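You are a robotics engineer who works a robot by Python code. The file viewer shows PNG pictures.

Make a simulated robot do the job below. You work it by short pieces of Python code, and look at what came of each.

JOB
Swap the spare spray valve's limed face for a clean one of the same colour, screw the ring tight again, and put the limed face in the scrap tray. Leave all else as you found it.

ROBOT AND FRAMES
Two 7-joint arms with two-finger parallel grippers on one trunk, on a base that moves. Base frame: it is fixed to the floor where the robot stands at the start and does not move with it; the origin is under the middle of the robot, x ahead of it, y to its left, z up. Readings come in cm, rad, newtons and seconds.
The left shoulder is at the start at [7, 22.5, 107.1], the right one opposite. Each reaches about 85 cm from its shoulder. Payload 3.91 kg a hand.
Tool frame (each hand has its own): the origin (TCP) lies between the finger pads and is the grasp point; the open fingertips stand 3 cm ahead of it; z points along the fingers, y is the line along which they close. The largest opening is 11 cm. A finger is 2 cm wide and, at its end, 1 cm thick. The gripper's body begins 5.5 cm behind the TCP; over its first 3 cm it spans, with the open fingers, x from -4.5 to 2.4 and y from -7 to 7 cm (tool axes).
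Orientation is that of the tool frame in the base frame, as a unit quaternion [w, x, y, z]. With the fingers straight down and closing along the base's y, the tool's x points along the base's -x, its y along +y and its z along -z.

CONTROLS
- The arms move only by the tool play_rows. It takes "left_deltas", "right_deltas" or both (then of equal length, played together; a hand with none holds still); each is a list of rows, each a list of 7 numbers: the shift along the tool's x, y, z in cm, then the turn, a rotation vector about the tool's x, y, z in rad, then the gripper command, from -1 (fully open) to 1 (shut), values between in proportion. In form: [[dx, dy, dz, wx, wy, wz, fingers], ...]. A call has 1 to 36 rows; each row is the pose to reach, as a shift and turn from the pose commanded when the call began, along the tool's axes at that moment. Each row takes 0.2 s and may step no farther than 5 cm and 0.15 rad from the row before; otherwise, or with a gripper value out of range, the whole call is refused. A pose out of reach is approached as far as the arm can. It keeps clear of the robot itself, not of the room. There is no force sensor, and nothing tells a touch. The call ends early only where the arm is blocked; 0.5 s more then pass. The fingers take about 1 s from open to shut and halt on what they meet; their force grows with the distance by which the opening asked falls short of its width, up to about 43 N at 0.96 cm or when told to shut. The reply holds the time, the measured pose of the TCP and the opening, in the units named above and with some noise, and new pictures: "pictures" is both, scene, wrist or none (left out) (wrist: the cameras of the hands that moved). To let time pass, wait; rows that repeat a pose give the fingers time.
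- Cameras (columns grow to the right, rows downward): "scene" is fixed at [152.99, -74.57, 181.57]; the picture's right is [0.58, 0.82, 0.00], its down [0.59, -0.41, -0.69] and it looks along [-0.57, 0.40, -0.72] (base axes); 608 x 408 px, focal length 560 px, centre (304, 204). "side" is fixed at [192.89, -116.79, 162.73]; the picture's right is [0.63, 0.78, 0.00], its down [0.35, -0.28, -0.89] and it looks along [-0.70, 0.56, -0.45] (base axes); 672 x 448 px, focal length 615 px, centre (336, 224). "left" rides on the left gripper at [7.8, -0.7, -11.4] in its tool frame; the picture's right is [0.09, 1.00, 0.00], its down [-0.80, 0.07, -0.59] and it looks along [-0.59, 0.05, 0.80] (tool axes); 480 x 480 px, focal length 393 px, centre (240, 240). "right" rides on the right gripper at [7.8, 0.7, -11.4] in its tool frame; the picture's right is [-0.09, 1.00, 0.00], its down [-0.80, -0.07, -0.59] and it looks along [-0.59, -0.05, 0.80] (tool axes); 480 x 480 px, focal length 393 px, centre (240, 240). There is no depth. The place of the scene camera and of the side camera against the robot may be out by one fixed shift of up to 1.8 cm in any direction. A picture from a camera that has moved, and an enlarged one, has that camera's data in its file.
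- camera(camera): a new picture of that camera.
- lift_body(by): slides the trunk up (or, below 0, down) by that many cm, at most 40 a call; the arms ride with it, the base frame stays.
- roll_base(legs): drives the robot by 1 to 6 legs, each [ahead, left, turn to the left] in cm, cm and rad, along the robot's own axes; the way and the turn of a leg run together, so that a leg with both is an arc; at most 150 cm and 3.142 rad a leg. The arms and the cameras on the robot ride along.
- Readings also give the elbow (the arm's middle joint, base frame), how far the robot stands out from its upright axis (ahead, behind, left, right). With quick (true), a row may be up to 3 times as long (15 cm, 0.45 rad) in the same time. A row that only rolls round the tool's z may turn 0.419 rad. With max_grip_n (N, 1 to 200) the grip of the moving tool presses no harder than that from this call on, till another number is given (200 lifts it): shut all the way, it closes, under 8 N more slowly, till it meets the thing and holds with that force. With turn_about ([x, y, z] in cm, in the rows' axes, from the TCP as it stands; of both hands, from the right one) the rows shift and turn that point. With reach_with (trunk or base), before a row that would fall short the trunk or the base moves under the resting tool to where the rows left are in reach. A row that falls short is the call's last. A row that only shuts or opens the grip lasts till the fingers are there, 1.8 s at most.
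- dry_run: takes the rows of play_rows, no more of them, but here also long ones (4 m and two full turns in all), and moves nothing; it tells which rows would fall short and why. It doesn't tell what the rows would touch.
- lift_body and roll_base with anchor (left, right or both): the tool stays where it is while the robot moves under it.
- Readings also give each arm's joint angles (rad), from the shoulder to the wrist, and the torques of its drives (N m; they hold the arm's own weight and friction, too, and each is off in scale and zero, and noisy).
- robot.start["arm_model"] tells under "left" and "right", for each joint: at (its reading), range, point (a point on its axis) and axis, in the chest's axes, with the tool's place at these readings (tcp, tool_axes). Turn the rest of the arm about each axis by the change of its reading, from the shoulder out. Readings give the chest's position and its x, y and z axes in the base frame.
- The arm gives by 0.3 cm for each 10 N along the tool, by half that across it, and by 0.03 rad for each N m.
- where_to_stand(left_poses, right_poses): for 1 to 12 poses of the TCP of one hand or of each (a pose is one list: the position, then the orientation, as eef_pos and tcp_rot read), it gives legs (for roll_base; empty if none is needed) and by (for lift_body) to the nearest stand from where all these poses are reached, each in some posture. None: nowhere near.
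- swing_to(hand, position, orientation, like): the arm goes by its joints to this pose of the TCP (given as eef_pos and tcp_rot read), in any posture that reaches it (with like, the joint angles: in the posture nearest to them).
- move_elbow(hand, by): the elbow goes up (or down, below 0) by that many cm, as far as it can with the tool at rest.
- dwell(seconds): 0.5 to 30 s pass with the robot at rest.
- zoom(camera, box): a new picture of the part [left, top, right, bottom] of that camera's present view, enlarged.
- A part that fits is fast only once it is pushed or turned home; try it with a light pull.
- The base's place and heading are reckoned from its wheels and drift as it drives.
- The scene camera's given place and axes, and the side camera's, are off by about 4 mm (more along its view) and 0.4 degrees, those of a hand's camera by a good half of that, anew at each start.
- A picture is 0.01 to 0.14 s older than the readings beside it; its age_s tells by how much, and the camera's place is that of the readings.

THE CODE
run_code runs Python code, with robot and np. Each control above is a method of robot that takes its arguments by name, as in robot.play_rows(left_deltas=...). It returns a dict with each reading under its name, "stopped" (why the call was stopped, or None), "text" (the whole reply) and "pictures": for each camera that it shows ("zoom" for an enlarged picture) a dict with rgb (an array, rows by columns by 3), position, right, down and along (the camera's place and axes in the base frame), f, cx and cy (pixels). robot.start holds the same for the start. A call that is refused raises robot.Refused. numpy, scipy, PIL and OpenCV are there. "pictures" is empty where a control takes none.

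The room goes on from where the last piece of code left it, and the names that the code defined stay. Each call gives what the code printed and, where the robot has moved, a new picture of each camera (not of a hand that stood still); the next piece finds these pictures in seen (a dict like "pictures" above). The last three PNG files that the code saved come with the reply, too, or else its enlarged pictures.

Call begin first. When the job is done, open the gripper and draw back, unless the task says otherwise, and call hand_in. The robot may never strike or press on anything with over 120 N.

Request:
begin()

```text
The code runs in /workdir/runs/start0.
clock: 0.0
left_eef_pos: [37.52, -0.8, 101.97]
left_tcp_rot: [-0.001, 0.0, 1.0, 0.0]
left_grip_width: 10.99
left_joint angles: [2.613, 0.199, -1.97, 1.874, -1.07, 0.918, -3.005]
left_joint torques: [8.18, 5.68, 3.16, -4.52, 0.04, 0.29, 0.09]
left_elbow: [22.77, 26.56, 132.36]
right_eef_pos: [36.98, -35.45, 109.27]
right_tcp_rot: [0.0, 0.001, 1.0, 0.0]
right_grip_width: 10.99
right_joint angles: [0.086, 2.545, 0.239, 1.89, -1.463, 1.016, 2.033]
right_joint torques: [4.7, 6.04, 3.29, -6.38, -0.05, 0.1, 0.0]
right_elbow: [6.89, -38.72, 132.45]
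trunk travel left (down, up): [-56.6, 37.4]
robot x, y, heading: [-0.05, -0.14, -0.0]
stands out: [42.1, 26.5, 33.0, 46.8]
chest position: [0.24, -0.1, 107.12]
chest axes: [[1.0, 0.0, -0.0029], [0.0, 1.0, 0.0013], [0.0029, -0.0013, 1.0]]
at 0 s; pictures: scene, right, left, side
```

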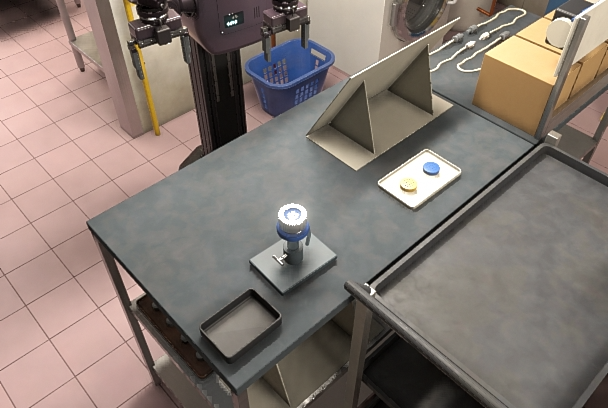

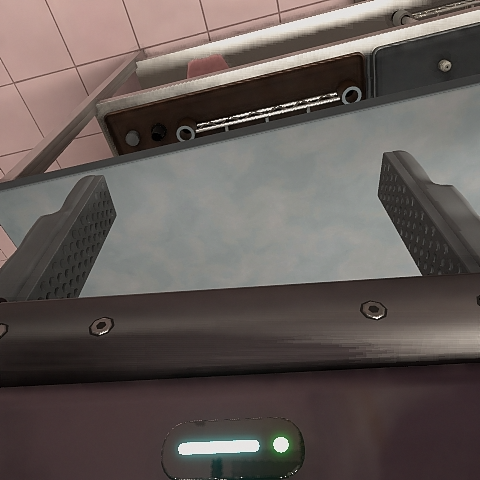

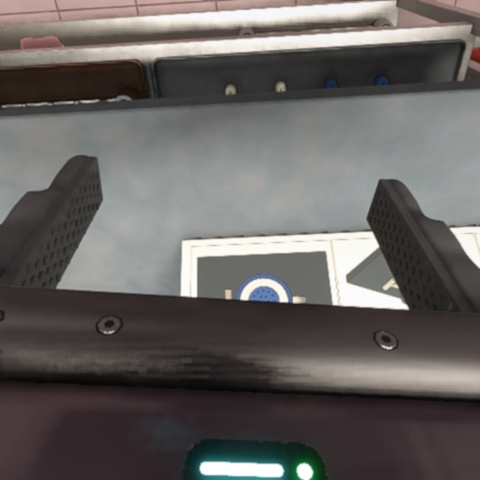

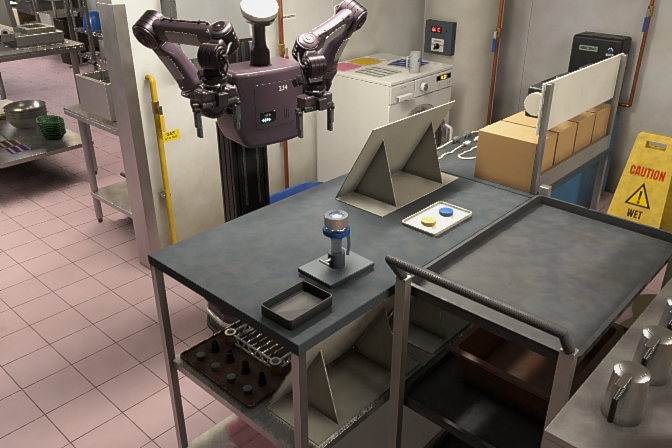

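```python
from PIL import Image
import json
def save(p,name):
    Image.fromarray(np.asarray(p['rgb']).astype('uint8')).save(name)
print(robot.start.keys())
print(robot.start['arm_model'])
r=robot.zoom(camera='scene',box=[240,190,350,300]); save(r['pictures']['zoom'],'z1.png')
print({k:v for k,v in r['pictures']['zoom'].items() if k!='rgb'})
r=robot.zoom(camera='side',box=[290,195,390,295]); save(r['pictures']['zoom'],'z2.png')
r=robot.zoom(camera='scene',box=[370,130,470,230]); save(r['pictures']['zoom'],'z3.png')
print(r['pictures']['zoom']['rgb'].shape)
```

```text
dict_keys(['stopped', 'text', 'clock', 'left_eef_pos', 'left_tcp_rot', 'left_grip_width', 'left_joint angles', 'left_joint torques', 'left_elbow', 'right_eef_pos', 'right_tcp_rot', 'right_grip_width', 'right_joint angles', 'right_joint torques', 'right_elbow', 'trunk travel left (down, up)', 'robot x, y, heading', 'stands out', 'chest position', 'chest axes', 'pictures', 'arm_model'])
{'left': {'at': [2.61311, 0.19844, -1.971, 1.87483, -1.06901, 0.91874, -3.00528], 'range': [[-1.15192, 2.96706], [-0.40143, 2.56563], [-2.56563, 2.56563], [0.03491, 2.51327], [-1.46608, 1.46608], [-2.00713, 2.00713], [-3.00197, 3.00197]], 'point': [[6.69, 15.64, 0.02], [6.69, 22.64, 0.01], [11.12, 24.43, 7.64], [22.3, 26.78, 25.37], [30.94, 0.37, 18.72], [36.87, -0.44, 14.2], [36.9, -0.45, 8.7]], 'axis': [[0.0, -1.0, 0.0013], [-0.865, 0.0007, 0.5017], [-0.4919, -0.1982, -0.8478], [0.7582, 0.3812, -0.529], [-0.5975, 0.0812, -0.7978], [0.1357, 0.9908, -0.0008], [-0.0047, 0.0014, 1.0]], 'slides': [False, False, False, False, False, False, False], 'tcp': [36.96, -0.47, -4.8], 'tool_axes': [[-1.0, -0.0002, -0.0047], [-0.0002, 1.0, -0.0014], [0.0047, -0.0014, -1.0]]}, 'right': {'at': [0.08482, 2.54504, 0.23894, 1.89037, -1.46311, 1.01491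, 2.03401], 'range': [[-1.15192, 2.96706], [-0.40143, 2.56563], [-2.56563, 2.56563], [0.03491, 2.51327], [-1.46608, 1.46608], [-2.00713, 2.00713], [-3.00197, 3.00197]], 'point': [[6.69, -15.36, 0.06], [6.69, -22.36, 0.07], [6.04, -27.4, 7.49], [6.43, -38.78, 25.25], [33.41, -29.4, 25.45], [36.28, -35.11, 21.51], [36.3, -35.12, 16.01]], 'axis': [[0.0, -1.0, 0.0013], [-0.9962, -0.0001, -0.0877], [-0.0725, -0.5606, 0.8249], [-0.2836, 0.8045, 0.5219], [0.2315, -0.4707, 0.8514], [0.8947, 0.4467, 0.0037], [0.0049, -0.0017, -1.0]], 'slides': [False, False, False, False, False, False, False], 'tcp': [36.37, -35.14, 2.52], 'tool_axes': [[-1.0, 0.0001, -0.0049], [0.0001, 1.0, -0.0017], [0.0049, -0.0017, -1.0]]}}
{'position': array([152.99, -74.57, 181.57]), 'right': array([0.5762, 0.8173, 0.    ]), 'down': array([ 0.5887, -0.415 , -0.6937]), 'along': array([-0.567 ,  0.3997, -0.7202]), 'f': 2078.9, 'cx': 337.4, 'cy': 51.9, 'age_s': 0.053}
(408, 608, 3)
at 0 s; pictures: z1.png, z2.png, z3.png
```

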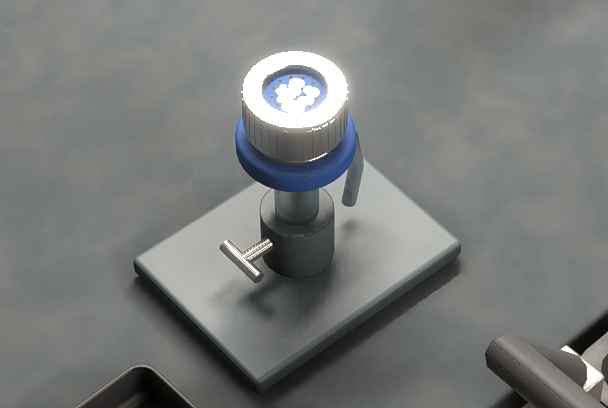

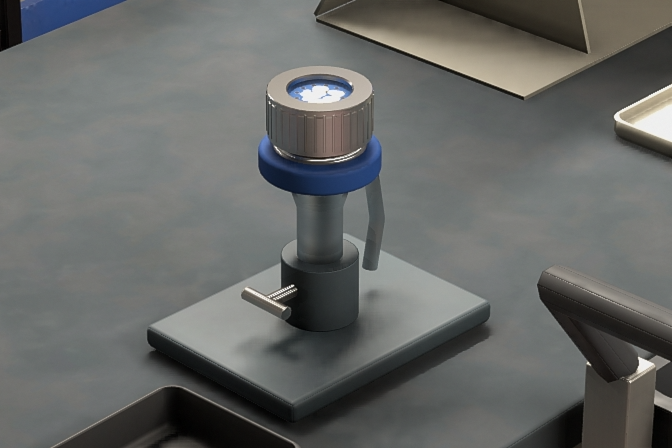

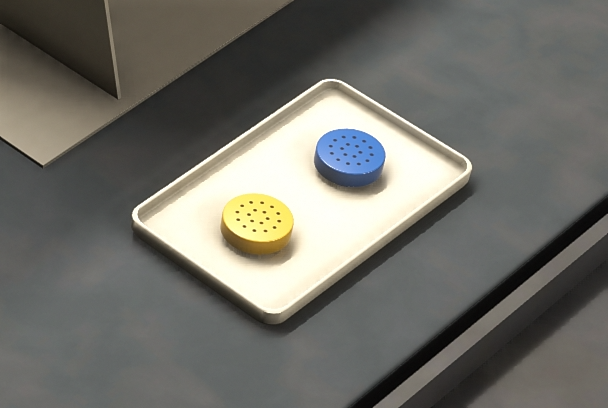

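```python
from scipy.spatial.transform import Rotation as R
def ray(p,u,v):
    d=np.array(p['along'])+np.array(p['right'])*(u-p['cx'])/p['f']+np.array(p['down'])*(v-p['cy'])/p['f']
    return np.array(p['position'],float), d/np.linalg.norm(d)
def tri(*rs):
    A=np.zeros((3,3));b=np.zeros(3)
    for o,d in rs:
        M=np.eye(3)-np.outer(d,d);A+=M;b+=M@o
    x=np.linalg.solve(A,b)
    return x,[float(np.linalg.norm(np.cross(x-o,d))) for o,d in rs]
def onz(p,u,v,z):
    o,d=ray(p,u,v);return o+d*(z-o[2])/d[2]
def proj(p,X):
    q=np.array(X,float)-np.array(p['position']);z=q@np.array(p['along'])
    return np.array([p['cx']+p['f']*(q@np.array(p['right']))/z,p['cy']+p['f']*(q@np.array(p['down']))/z])
def zoom(cam,box,name=None):
    p=robot.zoom(camera=cam,box=box)['pictures']['zoom']
    if name: save(p,name)
    return p
a=zoom('scene',[240,190,350,300]);b=zoom('side',[290,195,390,295])
print('ring top',tri(ray(a,295,88),ray(b,320,89)))
print('base corner near',tri(ray(a,260,381),ray(b,294,405)))
print('base corner left',tri(ray(a,135,262),ray(b,149,331)))
print('base corner right',tri(ray(a,460,243),ray(b,489,303)))
print('T',tri(ray(a,241,260),ray(b,266,303)))
S=robot.start['pictures']['scene'];D=robot.start['pictures']['side']
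print('blue',tri(ray(S,431,167),ray(D,446,211)))
print('yellow',tri(ray(S,408,183),ray(D,428,220)))
print('table corner',tri(ray(S,88,222),ray(D,149,257)))
print('table corner2',tri(ray(S,238,391),ray(D,298,346)))
print('card top',tri(ray(S,347,79),ray(D,373,130)),tri(ray(S,459,18),ray(D,454,101)))
print('card bottom',tri(ray(S,307,136),ray(D,336,198)))
print('scrap',tri(ray(S,241,325),ray(D,297,303)))
```

```text
ring top (array([ 87.36390361, -31.4481244 ,  97.27480607]), [0.22285790023346458, 0.2228579002334668])
base corner near (array([ 94.11474461, -38.70778025,  83.15554574]), [0.19910660320439608, 0.1991066032044134])
base corner left (array([ 82.39782323, -39.91331757,  82.78466536]), [0.17823196745296416, 0.17823196745294878])
base corner right (array([ 92.77787434, -23.36772011,  83.29556435]), [0.24073750486388604, 0.24073750486387754])
T (array([ 87.83427143, -35.74254252,  85.56228574]), [0.17014191323072783, 0.1701419132307405])
blue (array([83.48149141, 14.30313415, 83.33595394]), [0.41212285642751106, 0.41212285642749685])
yellow (array([84.66674984,  5.18470483, 83.57026276]), [0.3759428237172665, 0.37594282371728294])
table corner (array([ 46.93478863, -64.79902273,  79.40567421]), [0.08277787031594303, 0.08277787031593536])
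table corner2 (array([106.8357709 , -57.45864287,  81.82377225]), [0.2654255227570007, 0.26542552275699294])
card top (array([ 68.00770884,  -2.60769646, 108.17422708]), [0.10777938798729084, 0.10777938798730866]) (array([ 62.54588134,  38.82740653, 108.39719879]), [0.6939638622503014, 0.6939638622502787])
card bottom (array([53.12530177, -3.7108034 , 81.98397666]), [0.47174094818628826, 0.47174094818630496])
scrap (array([ 96.31328469, -50.22839711,  84.09503184]), [0.1666633971651325, 0.16666339716510872])
at 0 s; pictures: 005_zoom.png, 006_zoom.png
```

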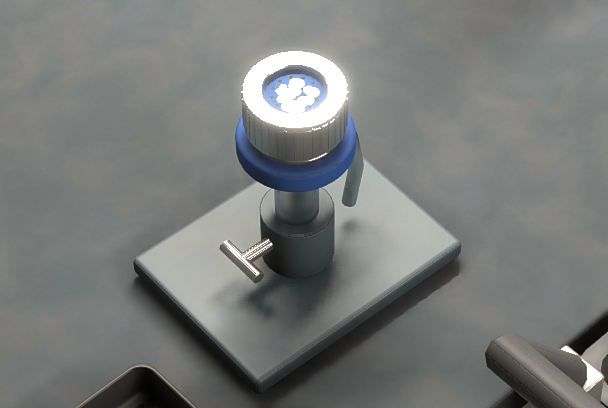

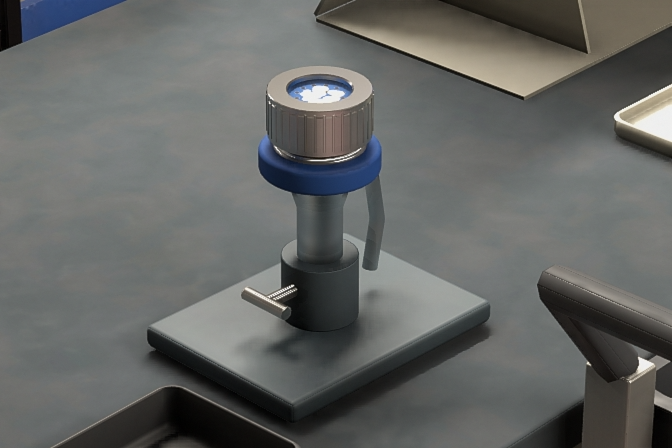

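```python
def q2R(q): return R.from_quat([q[1],q[2],q[3],q[0]])
def R2q(r):
    x,y,z,w=r.as_quat(); return [float(w),float(x),float(y),float(z)]
last=dict(robot.start)
cmd={}
grip={'left':-1.0,'right':-1.0}
def upd(r):
    for k,v in r.items():
        if k not in('pictures','text'): last[k]=v
    return r
def meas(h): return np.array(last[h+'_eef_pos'],float), q2R(last[h+'_tcp_rot'])
def sync(h): cmd[h]=meas(h)
sync('left');sync('right')
DOWN=q2R([0,0,1,0])
def ori(yaw=0,tilt=0,roll=0):
    # fingers down, tilted forward by tilt (deg), then yaw about base z; roll about tool z
    return R.from_euler('z',yaw,degrees=True)*R.from_euler('y',-tilt,degrees=True)*DOWN*R.from_euler('z',roll,degrees=True)
def rows_for(h,poses,g):
    p0,r0=cmd[h]
    out=[]
    for i,(p,r) in enumerate(poses):
        gg=g[i] if isinstance(g,(list,np.ndarray)) else g
        out.append([float(x) for x in list(r0.inv().apply(np.array(p)-p0))+list((r0.inv()*r).as_rotvec())+[gg]])
    return out
def interp(a,b,step=3.0,astep=0.12,nmin=1):
    (p0,r0),(p1,r1)=a,b
    p1=np.array(p1,float)
    rv=(r0.inv()*r1).as_rotvec()
    n=max(nmin,int(np.ceil(np.linalg.norm(p1-p0)/step)),int(np.ceil(np.linalg.norm(rv)/astep)))
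    return [(p0+(p1-p0)*k/n, r0*R.from_rotvec(rv*k/n)) for k in range(1,n+1)]
def status(h):
    p,r=meas(h);pc,rc=cmd[h]
    print(h,'t',last['clock'],'pos',p.round(2),'err',(p-pc).round(2),'rerr',(r*rc.inv()).as_rotvec().round(3),'w',last[h+'_grip_width'],'\n   q',last[h+'_joint angles'],'tau',last[h+'_joint torques'],'stopped',last['stopped'])
def play(h,poses,g=None,verbose=True,**kw):
    if g is None: g=grip[h]
    r=None
    for i in range(0,len(poses),36):
        ch=poses[i:i+36]
        gg=g[i:i+36] if isinstance(g,list) else g
        r=upd(robot.play_rows(**{h+'_deltas':rows_for(h,ch,gg)},**kw))
        cmd[h]=(np.array(ch[-1][0],float),ch[-1][1]); grip[h]=gg[-1] if isinstance(gg,list) else gg
        if r['stopped']:
            print('STOPPED',r['stopped'],r['text']); sync(h); break
    if verbose: status(h)
    return r
def goto(h,p=None,r=None,g=None,step=3.0,astep=0.12,**kw):
    if p is None:p=cmd[h][0]
    if r is None:r=cmd[h][1]
    return play(h,interp(cmd[h],(p,r),step,astep),g,**kw)
def dry(h,poses):
    r=robot.dry_run(**{h+'_deltas':rows_for(h,poses,grip[h])}); print(r['text']); return r
def cam(c,name=None):
    r=robot.camera(camera=c);p=r['pictures'][c]
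    if name: save(p,name)
    return p
dry('left',[(np.array([37,14,120]),ori(0,25))])
r=goto('left',[37,14,120],ori(0,25))
print(r['text'])
```

```text
left hand would fall short: row 1 (row 1: joint 1, 7 at its end (1 is at the shoulder); short by 15.7 cm and 0.297 rad; the last pose is in reach with the trunk moved by 5.0 cm; with reach_with the robot looks for a place from which the rows are in reach)
left t 1.8 pos [ 36.99   4.27 108.18] err [-1.000e-02 -9.730e+00 -1.182e+01] rerr [0.    0.284 0.008] w 10.99 
   q [2.969, 0.293, -2.154, 2.0, -0.902, 1.011, -3.0] tau [6.43, 4.39, 2.27, -4.99, -0.12, 0.13, 0.11] stopped None
clock: 1.8
left_eef_pos: [36.99, 4.27, 108.18]
left_tcp_rot: [0.076, -0.004, 0.997, 0.001]
left_grip_width: 10.99
left_joint angles: [2.969, 0.293, -2.154, 2.0, -0.902, 1.011, -3.0]
left_joint torques: [6.43, 4.39, 2.27, -4.99, -0.12, 0.13, 0.11]
left_elbow: [13.05, 29.39, 135.71]
left hand out of reach, approached as far as the arm can: row 3 (row 3: joint 1, 7 at its end (1 is at the shoulder); short by 0.9 cm and 0.017 rad)
right_eef_pos: [36.94, -35.44, 109.29]
right_tcp_rot: [-0.001, 0.001, 1.0, 0.0]
right_grip_width: 10.99
right_joint angles: [0.084, 2.545, 0.237, 1.89, -1.463, 1.016, 2.033]
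right_joint torques: [4.82, 5.79, 3.16, -6.4, -0.08, 0.1, -0.03]
right_elbow: [6.89, -38.72, 132.45]
left joints allow a turn about the tool's z of: [0.0, -6.109]
trunk travel left (down, up): [-56.6, 37.4]
robot x, y, heading: [-0.05, -0.14, -0.0]
stands out: [42.0, 26.5, 36.4, 46.7]
chest position: [0.2, -0.07, 107.15]
chest axes: [[1.0, 0.0, -0.0025], [0.0, 1.0, 0.0011], [0.0025, -0.0011, 1.0]]
at 2 s; pictures: scene, left, side
```

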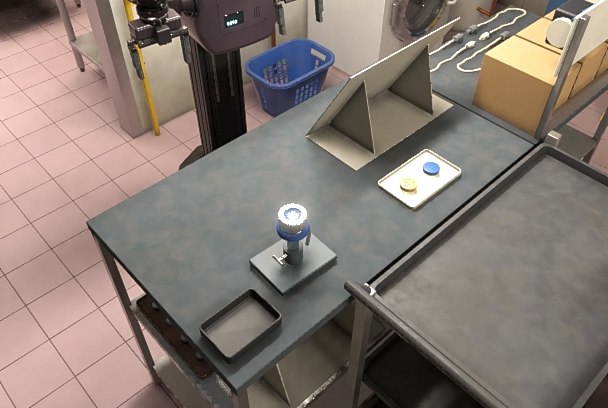

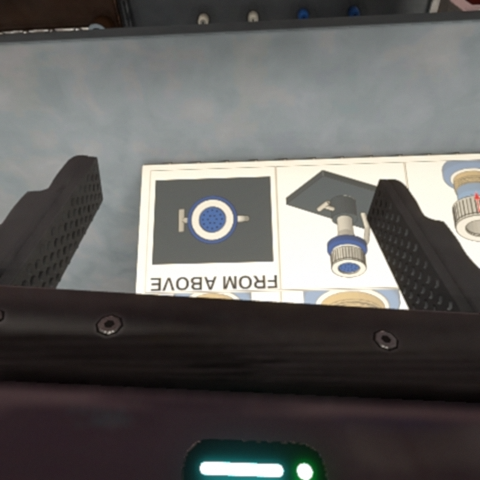

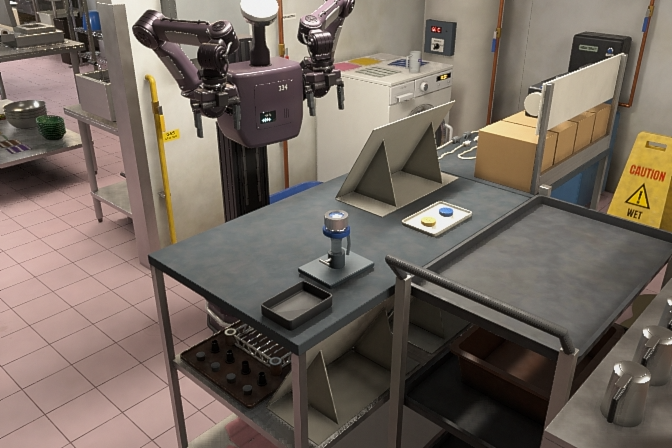

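```python
def play(h,poses,g=None,verbose=True,**kw):
    if g is None: g=grip[h]
    r=None
    for i in range(0,len(poses),36):
        ch=poses[i:i+36]
        gg=g[i:i+36] if isinstance(g,list) else g
        r=upd(robot.play_rows(**{h+'_deltas':rows_for(h,ch,gg)},**kw))
        cmd[h]=(np.array(ch[-1][0],float),ch[-1][1]); grip[h]=gg[-1] if isinstance(gg,list) else gg
        if r['stopped'] or 'out of reach' in r['text']:
            print('STOPPED/SHORT',r['stopped'],r['text']); status(h); sync(h); r['bad']=True; break
    if verbose: status(h)
    return r
r=upd(robot.lift_body(by=14)); sync('left');sync('right')
status('left');status('right')
dry('left',[(np.array([38,14,121]),ori(0,25))])
dry('left',[(np.array([42,16,121]),ori(0,28))])
```

```text
left t 4.1 pos [ 37.12   4.27 122.05] err [0. 0. 0.] rerr [0. 0. 0.] w 10.99 
   q [2.962, 0.295, -2.145, 1.997, -0.915, 1.009, -3.007] tau [6.37, 4.19, 2.42, -5.59, -0.13, 0.21, 0.02] stopped None
right t 4.1 pos [ 37.04 -35.48 123.13] err [0. 0. 0.] rerr [0. 0. 0.] w 10.99 
   q [0.084, 2.545, 0.239, 1.887, -1.466, 1.016, 2.03] tau [5.24, 6.52, 3.35, -6.61, -0.13, 0.15, -0.07] stopped None
left hand would fall short: row 1 (row 1: joint 1, 7 at its end (1 is at the shoulder); short by 9.5 cm and 0.262 rad; the last pose is in reach with the trunk moved by -5.0 cm; with reach_with the robot looks for a place from which the rows are in reach)
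left hand would fall short: row 1 (row 1: joint 1, 7 at its end (1 is at the shoulder); short by 12.5 cm and 0.332 rad; another posture of the arm reaches the last pose; with reach_with the robot looks for a place from which the rows are in reach)
at 4 s; pictures: scene, right, left, side
```

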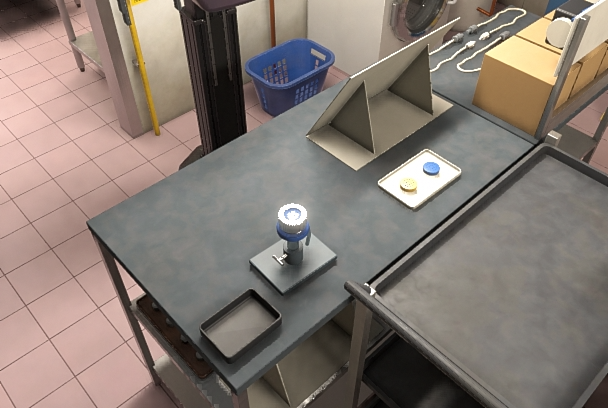

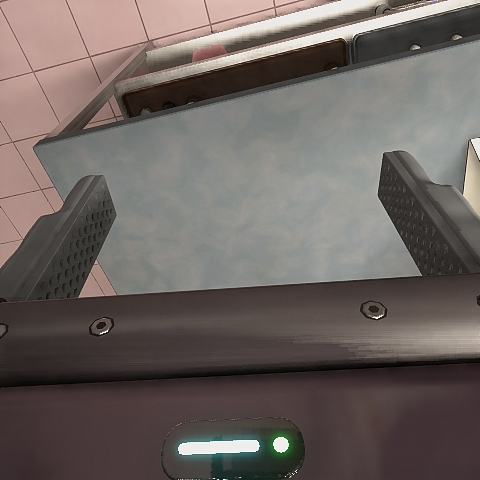

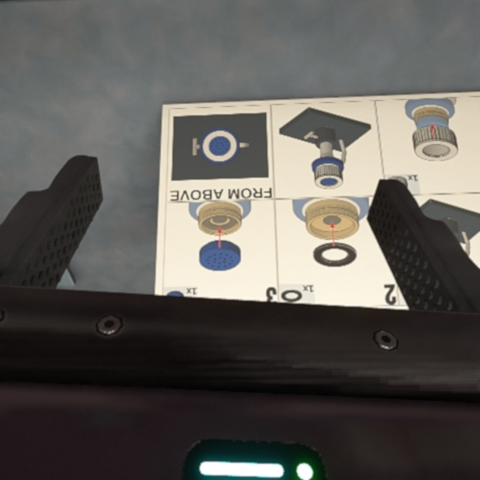

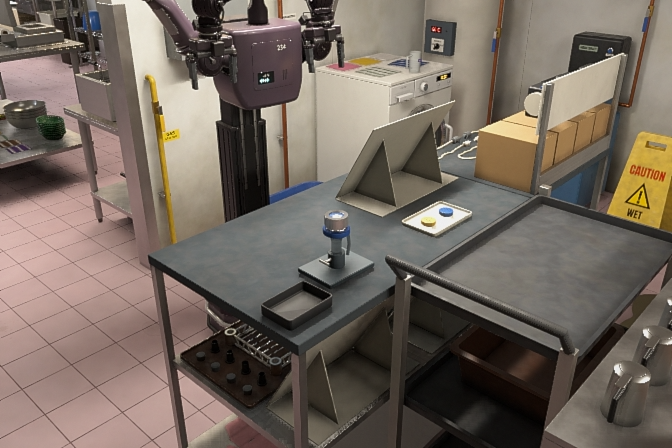

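```python
from scipy.optimize import least_squares
AM=robot.start['arm_model']
def fk_chest(h,q):
    m=AM[h]; Rm=np.eye(3); t=np.zeros(3); pts=[]
    for i in range(7):
        a=np.array(m['axis'][i]);a=a/np.linalg.norm(a);p=np.array(m['point'][i])
        pts.append(Rm@p+t)
        Ri=R.from_rotvec(a*(q[i]-m['at'][i])).as_matrix()
        t=t+Rm@(p-Ri@p); Rm=Rm@Ri
    T=np.array(m['tool_axes']).T
    return Rm@np.array(m['tcp'])+t, Rm@T, np.array(pts)
def chest():
    return np.array(last['chest position']),np.array(last['chest axes']).T
def fk(h,q,ch=None):
    c,A=ch if ch else chest()
    p,T,pts=fk_chest(h,q)
    return c+A@p,R.from_matrix(A@T),pts@A.T+c
for h in('left','right'):
    p,r,pts=fk(h,last[h+'_joint angles']); print(p,R2q(r),pts[3],last[h+'_elbow'])
def ik(h,p,r,q0,ch=None,w=0.3):
    rg=np.array(AM[h]['range']);mid=rg.mean(1);hw=(rg[:,1]-rg[:,0])/2
    def f(q):
        pp,rr,_=fk(h,q,ch)
        return np.r_[(pp-p),30*(rr*r.inv()).as_rotvec(),w*((q-mid)/hw)**3]
    s=least_squares(f,np.clip(q0,rg[:,0]+.02,rg[:,1]-.02),bounds=(rg[:,0]+.01,rg[:,1]-.01))
    e=np.linalg.norm(s.fun[:6]); marg=np.minimum(s.x-rg[:,0],rg[:,1]-s.x)
    return s.x,e,marg
def iks(h,p,r,ch=None,n=12,seed=0):
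    rs=np.random.RandomState(seed);rg=np.array(AM[h]['range']);out=[]
    for i in range(n):
        q,e,m=ik(h,np.array(p,float),r,rg[:,0]+rs.rand(7)*(rg[:,1]-rg[:,0]),ch)
        if e<0.3 and not any(np.abs(q-o[0]).max()<0.1 for o in out): out.append((q,e,m))
    return out
for q,e,m in iks('left',[42,16,123],ori(0,28)): print(q.round(2),round(e,2),m.min().round(2),fk('left',q)[2][3].round(0))
```

```text
[ 36.81684904   4.33615227 122.20946342] [0.07575148203815059, -0.0036660909550885923, 0.9971199050840268, -0.00040942808148975866] [ 13.33978189  29.55605421 149.52711681] [13.04, 29.91, 149.52]
[ 36.76319775 -35.37659325 123.41647091] [0.0010865593088430334, 0.00012950788440931377, 0.9999993250993011, 0.00039040686274414554] [  6.8913529  -39.01120693 146.16501414] [7.1, -38.96, 146.19]
[-0.19  2.45  0.97  2.18 -1.21  0.55  2.95] 0.01 0.05 [ 13.  40. 145.]
at 4 s; pictures: none, as the robot has not moved
```

```python
for pos,o in [([42,16,123],(0,28)),([42,10,123],(15,28)),([42,22,123],(-15,28)),([42,10,123],(8,25)),([42,26,123],(-20,25))]:
    print(pos,o)
    for q,e,m in iks('left',pos,ori(*o),n=16): print('  ',q.round(2),round(e,2),m.min().round(2),fk('left',q)[2][3].round(0))
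```

```text
[42, 16, 123] (0, 28)
   [-0.19  2.45  0.97  2.18 -1.21  0.55  2.95] 0.01 0.05 [ 13.  40. 145.]
[42, 10, 123] (15, 28)
   [ 2.86  0.41 -2.04  2.06 -1.27  0.6  -2.96] 0.01 0.05 [ 16.  33. 148.]
[42, 22, 123] (-15, 28)
   [ 0.03  2.27  0.67  2.2  -1.12  0.6   2.51] 0.0 0.3 [  8.  45. 141.]
[42, 10, 123] (8, 25)
[42, 26, 123] (-20, 25)
   [ 0.13  2.26  0.48  2.13 -1.12  0.69  2.27] 0.0 0.3 [  6.  45. 141.]
   [ 2.93  1.08 -2.2   2.09 -1.46  0.56  2.19] 0.01 0.01 [ 11.  48. 136.]
at 4 s; pictures: none, as the robot has not moved
```

```python
tgt=(np.array([42,9,123.]),ori(16,27))
d=dry('left',interp(cmd['left'],tgt))
if 'fall short' not in d['text']:
    play('left',interp(cmd['left'],tgt))
    p=cam('left'); Image.fromarray(p['rgb'][::-1,::-1]).resize((960,960),Image.LANCZOS).save('card.png')
```

```text
every row is in reach
left t 5.3 pos [ 42.06   8.85 122.99] err [ 0.06 -0.15 -0.01] rerr [-0.007 -0.001 -0.   ] w 10.99 
   q [2.909, 0.353, -2.084, 2.04, -1.196, 0.66, -2.902] tau [6.49, 2.81, 2.72, -4.53, -0.32, -0.39, 0.1] stopped None
at 5 s; pictures: scene, left, side, card.png
```

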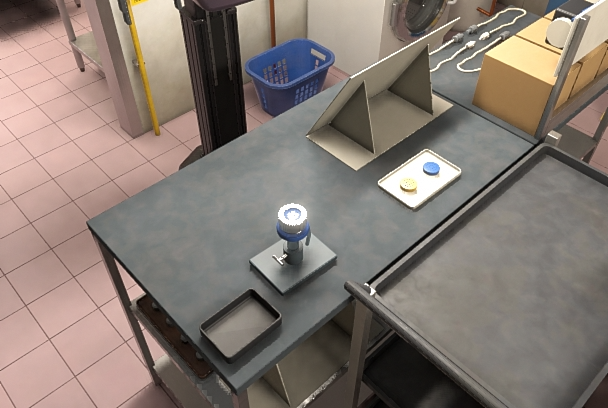

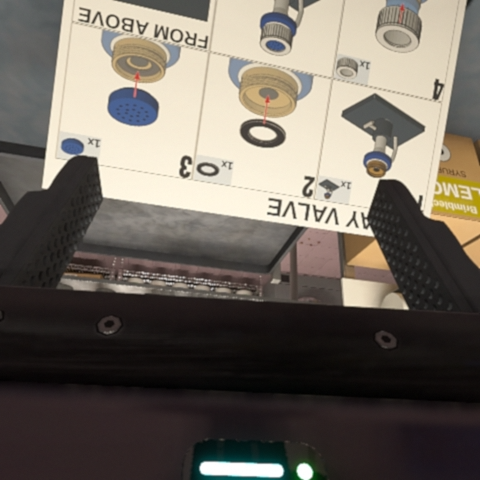

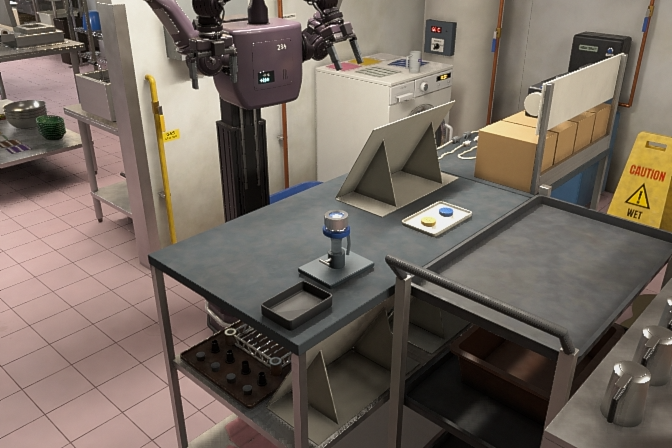

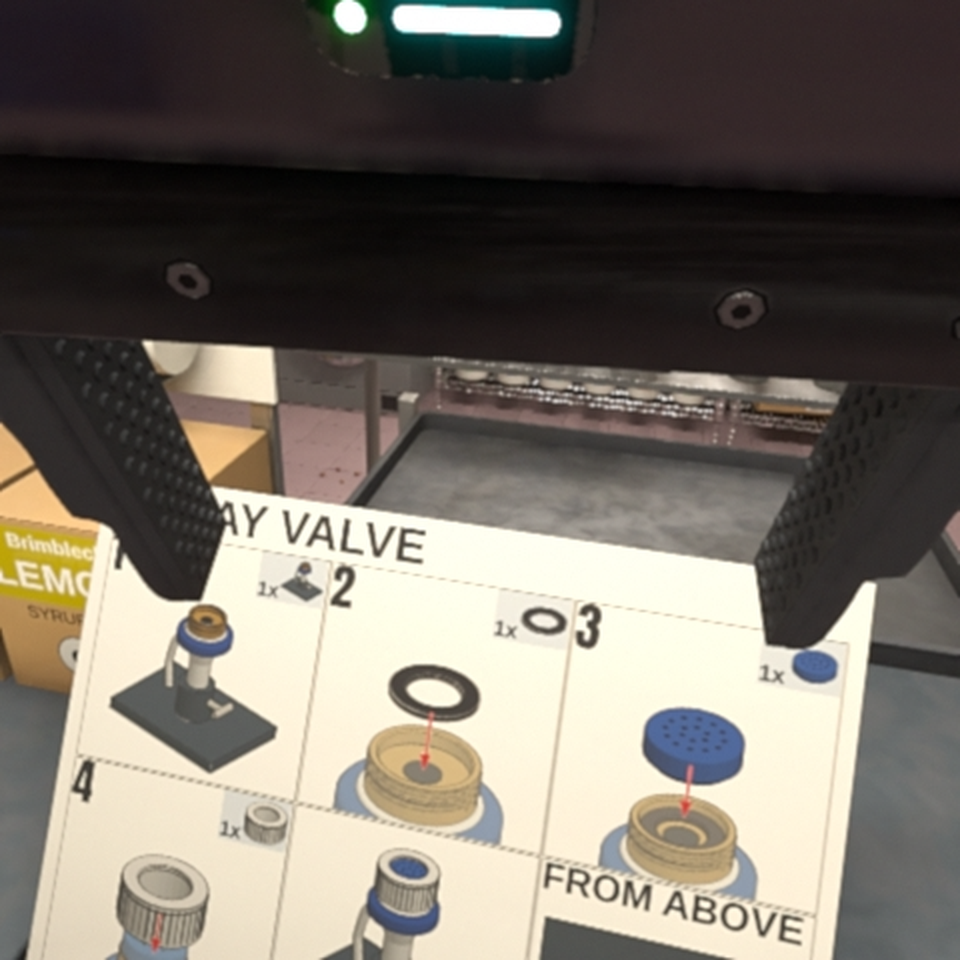

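```python
goto('left',[42,9,123],ori(16,16))
def zs(c,box,name,flip=None,scale=1.5):
    p=robot.zoom(camera=c,box=box)['pictures']['zoom']
    im=p['rgb']
    if flip: im=im[::-1,::-1]
    im=Image.fromarray(np.ascontiguousarray(im))
    im=im.resize((int(im.width*scale),int(im.height*scale)),Image.LANCZOS); im.save(name)
    return p
zs('left',[70,70,290,290],'c1.png',True)
zs('left',[260,80,480,300],'c2.png',True)
zs('left',[220,0,460,240],'c3.png',True);
```

```text
left t 6.1 pos [ 42.     9.02 123.1 ] err [0.   0.02 0.1 ] rerr [-0.005  0.005 -0.004] w 10.99 
   q [2.878, 0.342, -2.149, 1.929, -1.176, 0.84, -3.011] tau [6.73, 3.0, 3.2, -4.71, 0.06, 0.05, 0.14] stopped None
at 6 s; pictures: scene, left, side, c1.png, c2.png, c3.png
```

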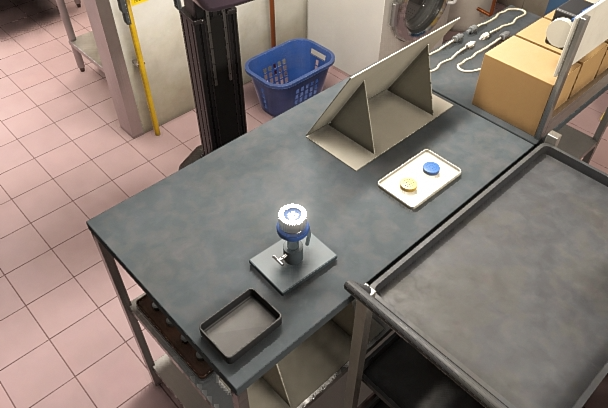

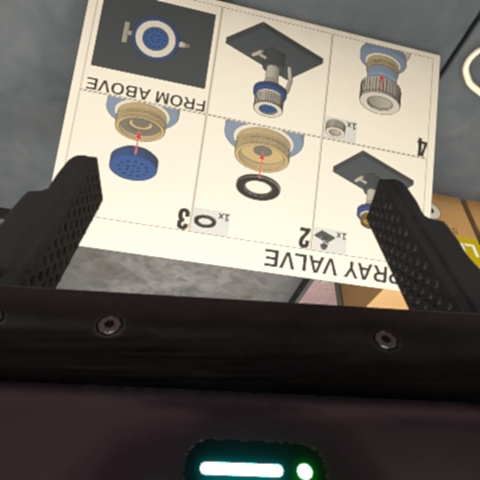

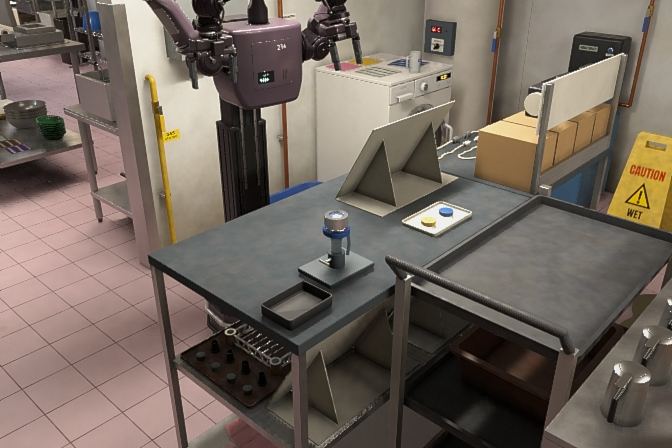

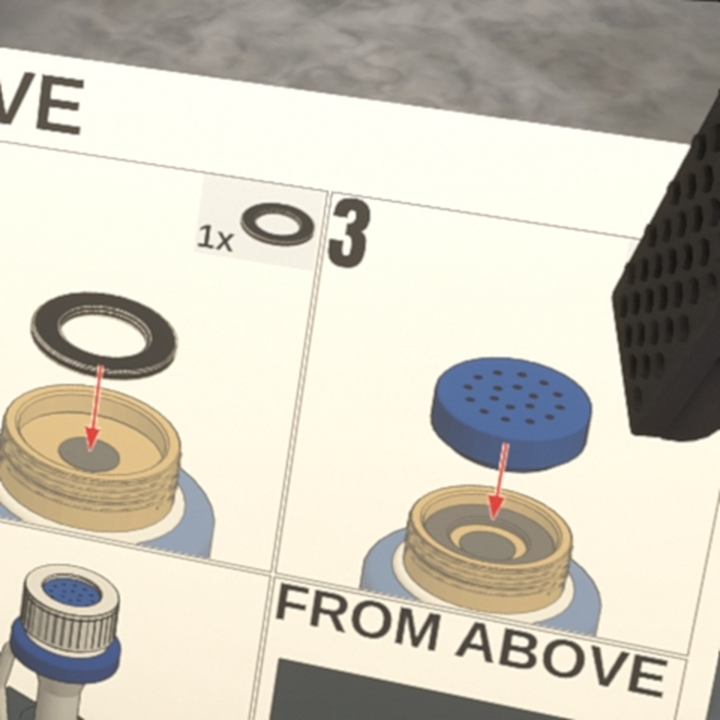

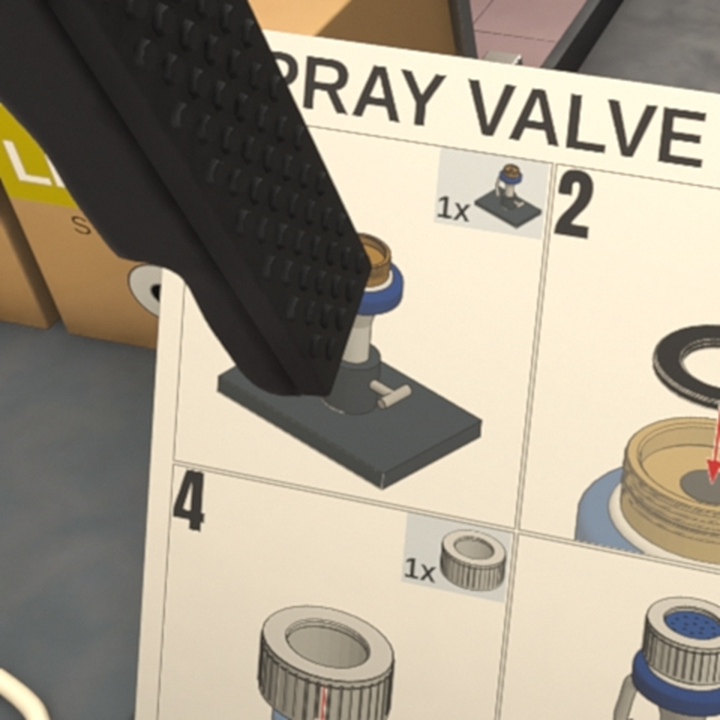

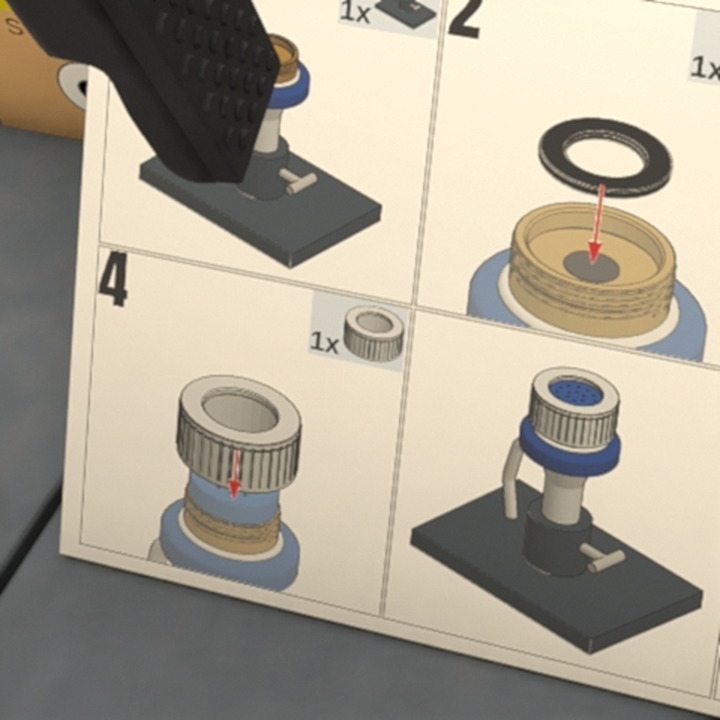

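```python
def P(p,r): return [float(x) for x in p]+R2q(r)
V=np.array([87.4,-31.4,97.3])
for nm,kw in [('ring R',dict(right_poses=[P(V+[0,0,1],ori(0)),P(V+[0,0,8],ori(0)),P(V+[0,0,1],ori(90))])),
              ('ring L',dict(left_poses=[P(V+[0,0,1],ori(-60)),P(V+[0,0,8],ori(-60))])),
              ('face R',dict(right_poses=[P([83.5,14.3,85],ori(0))])),
              ('face L',dict(left_poses=[P([83.5,14.3,85],ori(-30))])),
              ('scrap R',dict(right_poses=[P([96,-50,86],ori(0))])),
              ('all R',dict(right_poses=[P([96,-50,86],ori(0)),P([83.5,14.3,85],ori(0)),P(V+[0,0,1],ori(0))]))]:
    r=robot.where_to_stand(**kw); print(nm,r['text'])
zs('side',[130,200,400,448],'b1.png');zs('scene',[60,90,330,408],'b2.png');
```

```text
ring R legs: [[15.0, -22.5, 0.0], [0.0, 0.0, 1.047]]
by: 0.0
ring L legs: [[15.0, -22.5, 0.0], [0.0, 0.0, -1.047]]
by: 0.0
face R legs: [[7.5, 15.0, 0.0], [0.0, 0.0, 1.047]]
by: -10.0
face L legs: [[7.5, 7.5, 0.0], [0.0, 0.0, -1.047]]
by: -10.0
scrap R legs: [[15.0, -37.5, 0.0], [0.0, 0.0, 1.047]]
by: -10.0
all R legs: [[15.0, -22.5, 0.0], [0.0, 0.0, 1.047]]
by: -10.0
at 6 s; pictures: scene, side, b1.png, b2.png
```

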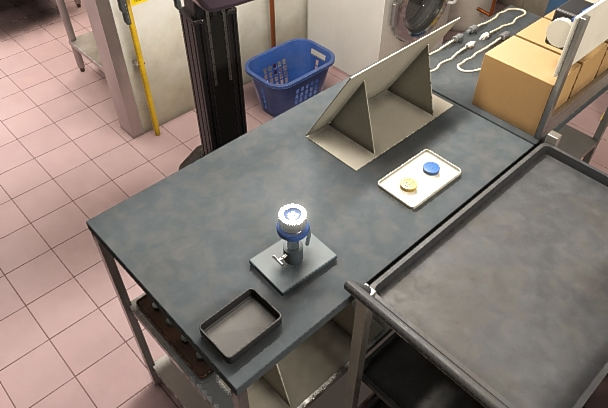

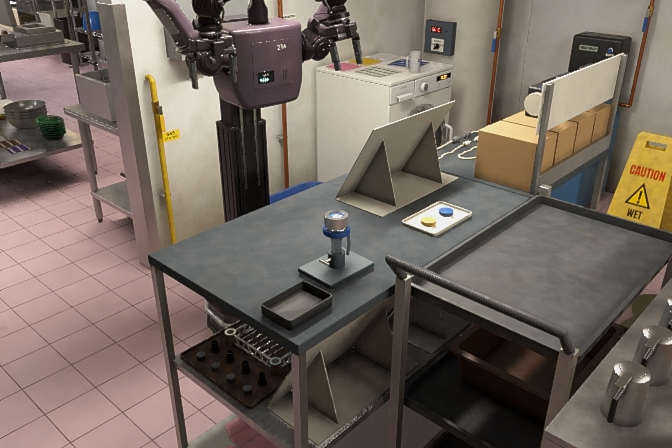

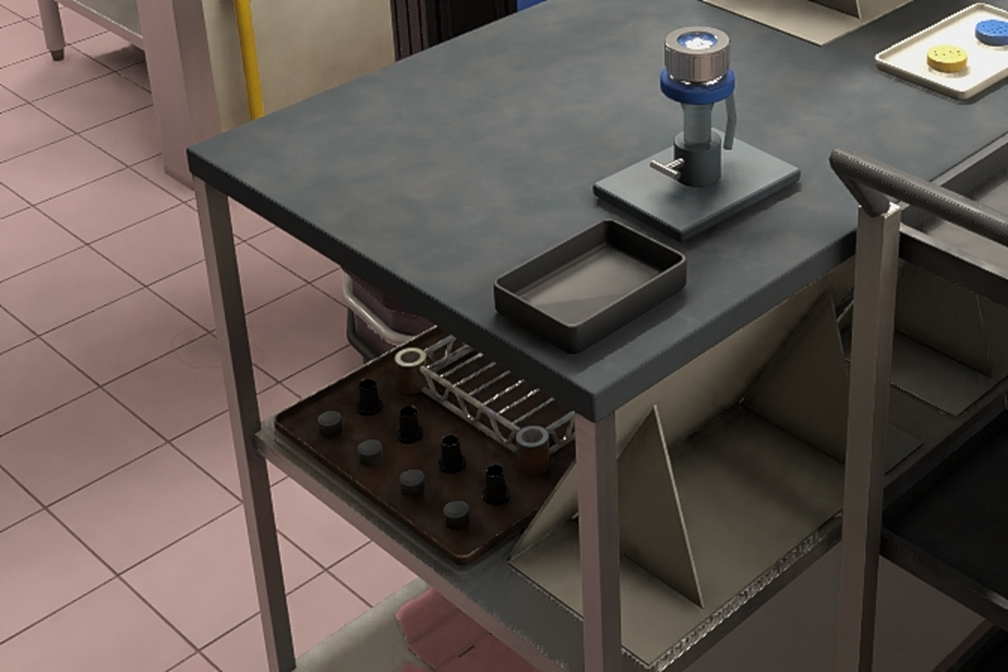

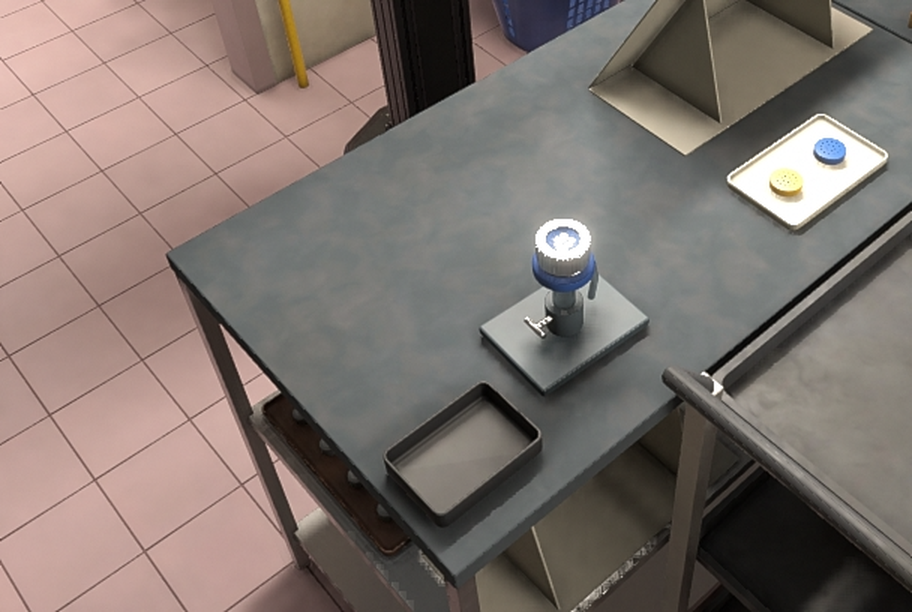

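```python
L0=robot.start['pictures']['left'];R0=robot.start['pictures']['right']
for p,uv in[(L0,(0,116)),(L0,(240,102)),(L0,(478,89)),(R0,(0,189)),(R0,(240,140)),(R0,(478,85))]:
    print(onz(p,*uv,81.5).round(1))
tgt=(np.array([37,-35,123.]),ori(115,-5))
d=dry('right',interp(cmd['right'],tgt))
tgt2=(np.array([37,-35,123.]),ori(-115,-5))
d=dry('right',interp(cmd['right'],tgt2))
```

```text
[ 42.5 -19.9  81.5]
[39.6 -0.3 81.5]
[36.9 18.4 81.5]
[ 48.8 -63.7  81.5]
[ 45.4 -36.1  81.5]
[ 41.9 -12.8  81.5]
every row is in reach
right hand would fall short: row 9, 10, 11, 12, 13, 14, 15, 16, 17 (row 9: joint 2, 5, 7 at its end (1 is at the shoulder); short by 0.0 cm and 0.087 rad; another posture of the arm reaches the last pose; with reach_with the robot looks for a place from which the rows are in reach)
at 6 s; pictures: scene, side
```

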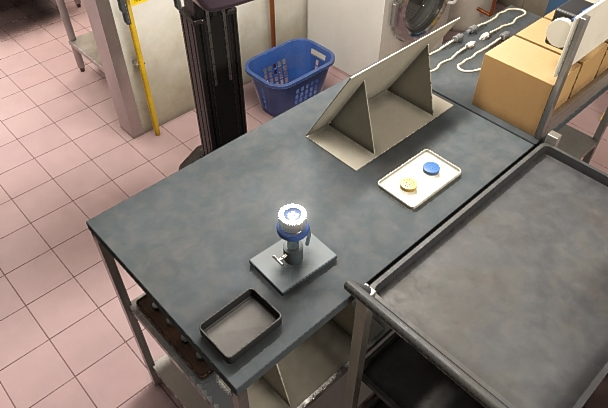

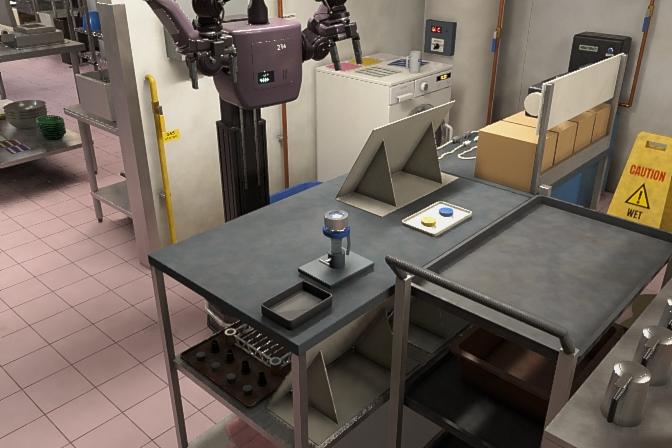

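```python
r=goto('right',[37,-35,123.],ori(115,-5)); print(r['text'])
```

```text
right t 10.7 pos [ 36.79 -34.87 123.3 ] err [-0.21  0.13  0.3 ] rerr [ 0.    -0.001  0.005] w 10.99 
   q [0.117, 2.562, 0.265, 1.957, -1.431, 0.96, 0.103] tau [4.79, 4.98, 2.88, -6.53, -0.11, 0.02, -0.05] stopped None
clock: 10.7
left_eef_pos: [41.97, 9.01, 123.08]
left_tcp_rot: [0.136, -0.136, 0.981, 0.017]
left_grip_width: 10.99
left_joint angles: [2.878, 0.342, -2.149, 1.929, -1.176, 0.84, -3.009]
left_joint torques: [7.08, 3.15, 2.75, -4.86, -0.01, -0.11, 0.08]
left_elbow: [15.31, 30.94, 148.56]
right_eef_pos: [36.79, -34.87, 123.3]
right_tcp_rot: [0.023, 0.844, -0.535, 0.037]
right_grip_width: 10.99
right_joint angles: [0.117, 2.562, 0.265, 1.957, -1.431, 0.96, 0.103]
right_joint torques: [4.79, 4.98, 2.88, -6.53, -0.11, 0.02, -0.05]
right_elbow: [6.0, -38.71, 146.33]
right joints allow a turn about the tool's z of: [2.793, -2.967]
trunk travel left (down, up): [-70.6, 23.4]
robot x, y, heading: [-0.05, -0.14, -0.0]
stands out: [45.4, 26.5, 38.0, 46.3]
chest position: [0.38, -0.3, 121.08]
chest axes: [[1.0, 0.0, -0.0026], [0.0, 1.0, 0.0009], [0.0026, -0.0009, 1.0]]
at 11 s; pictures: scene, right, side
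```

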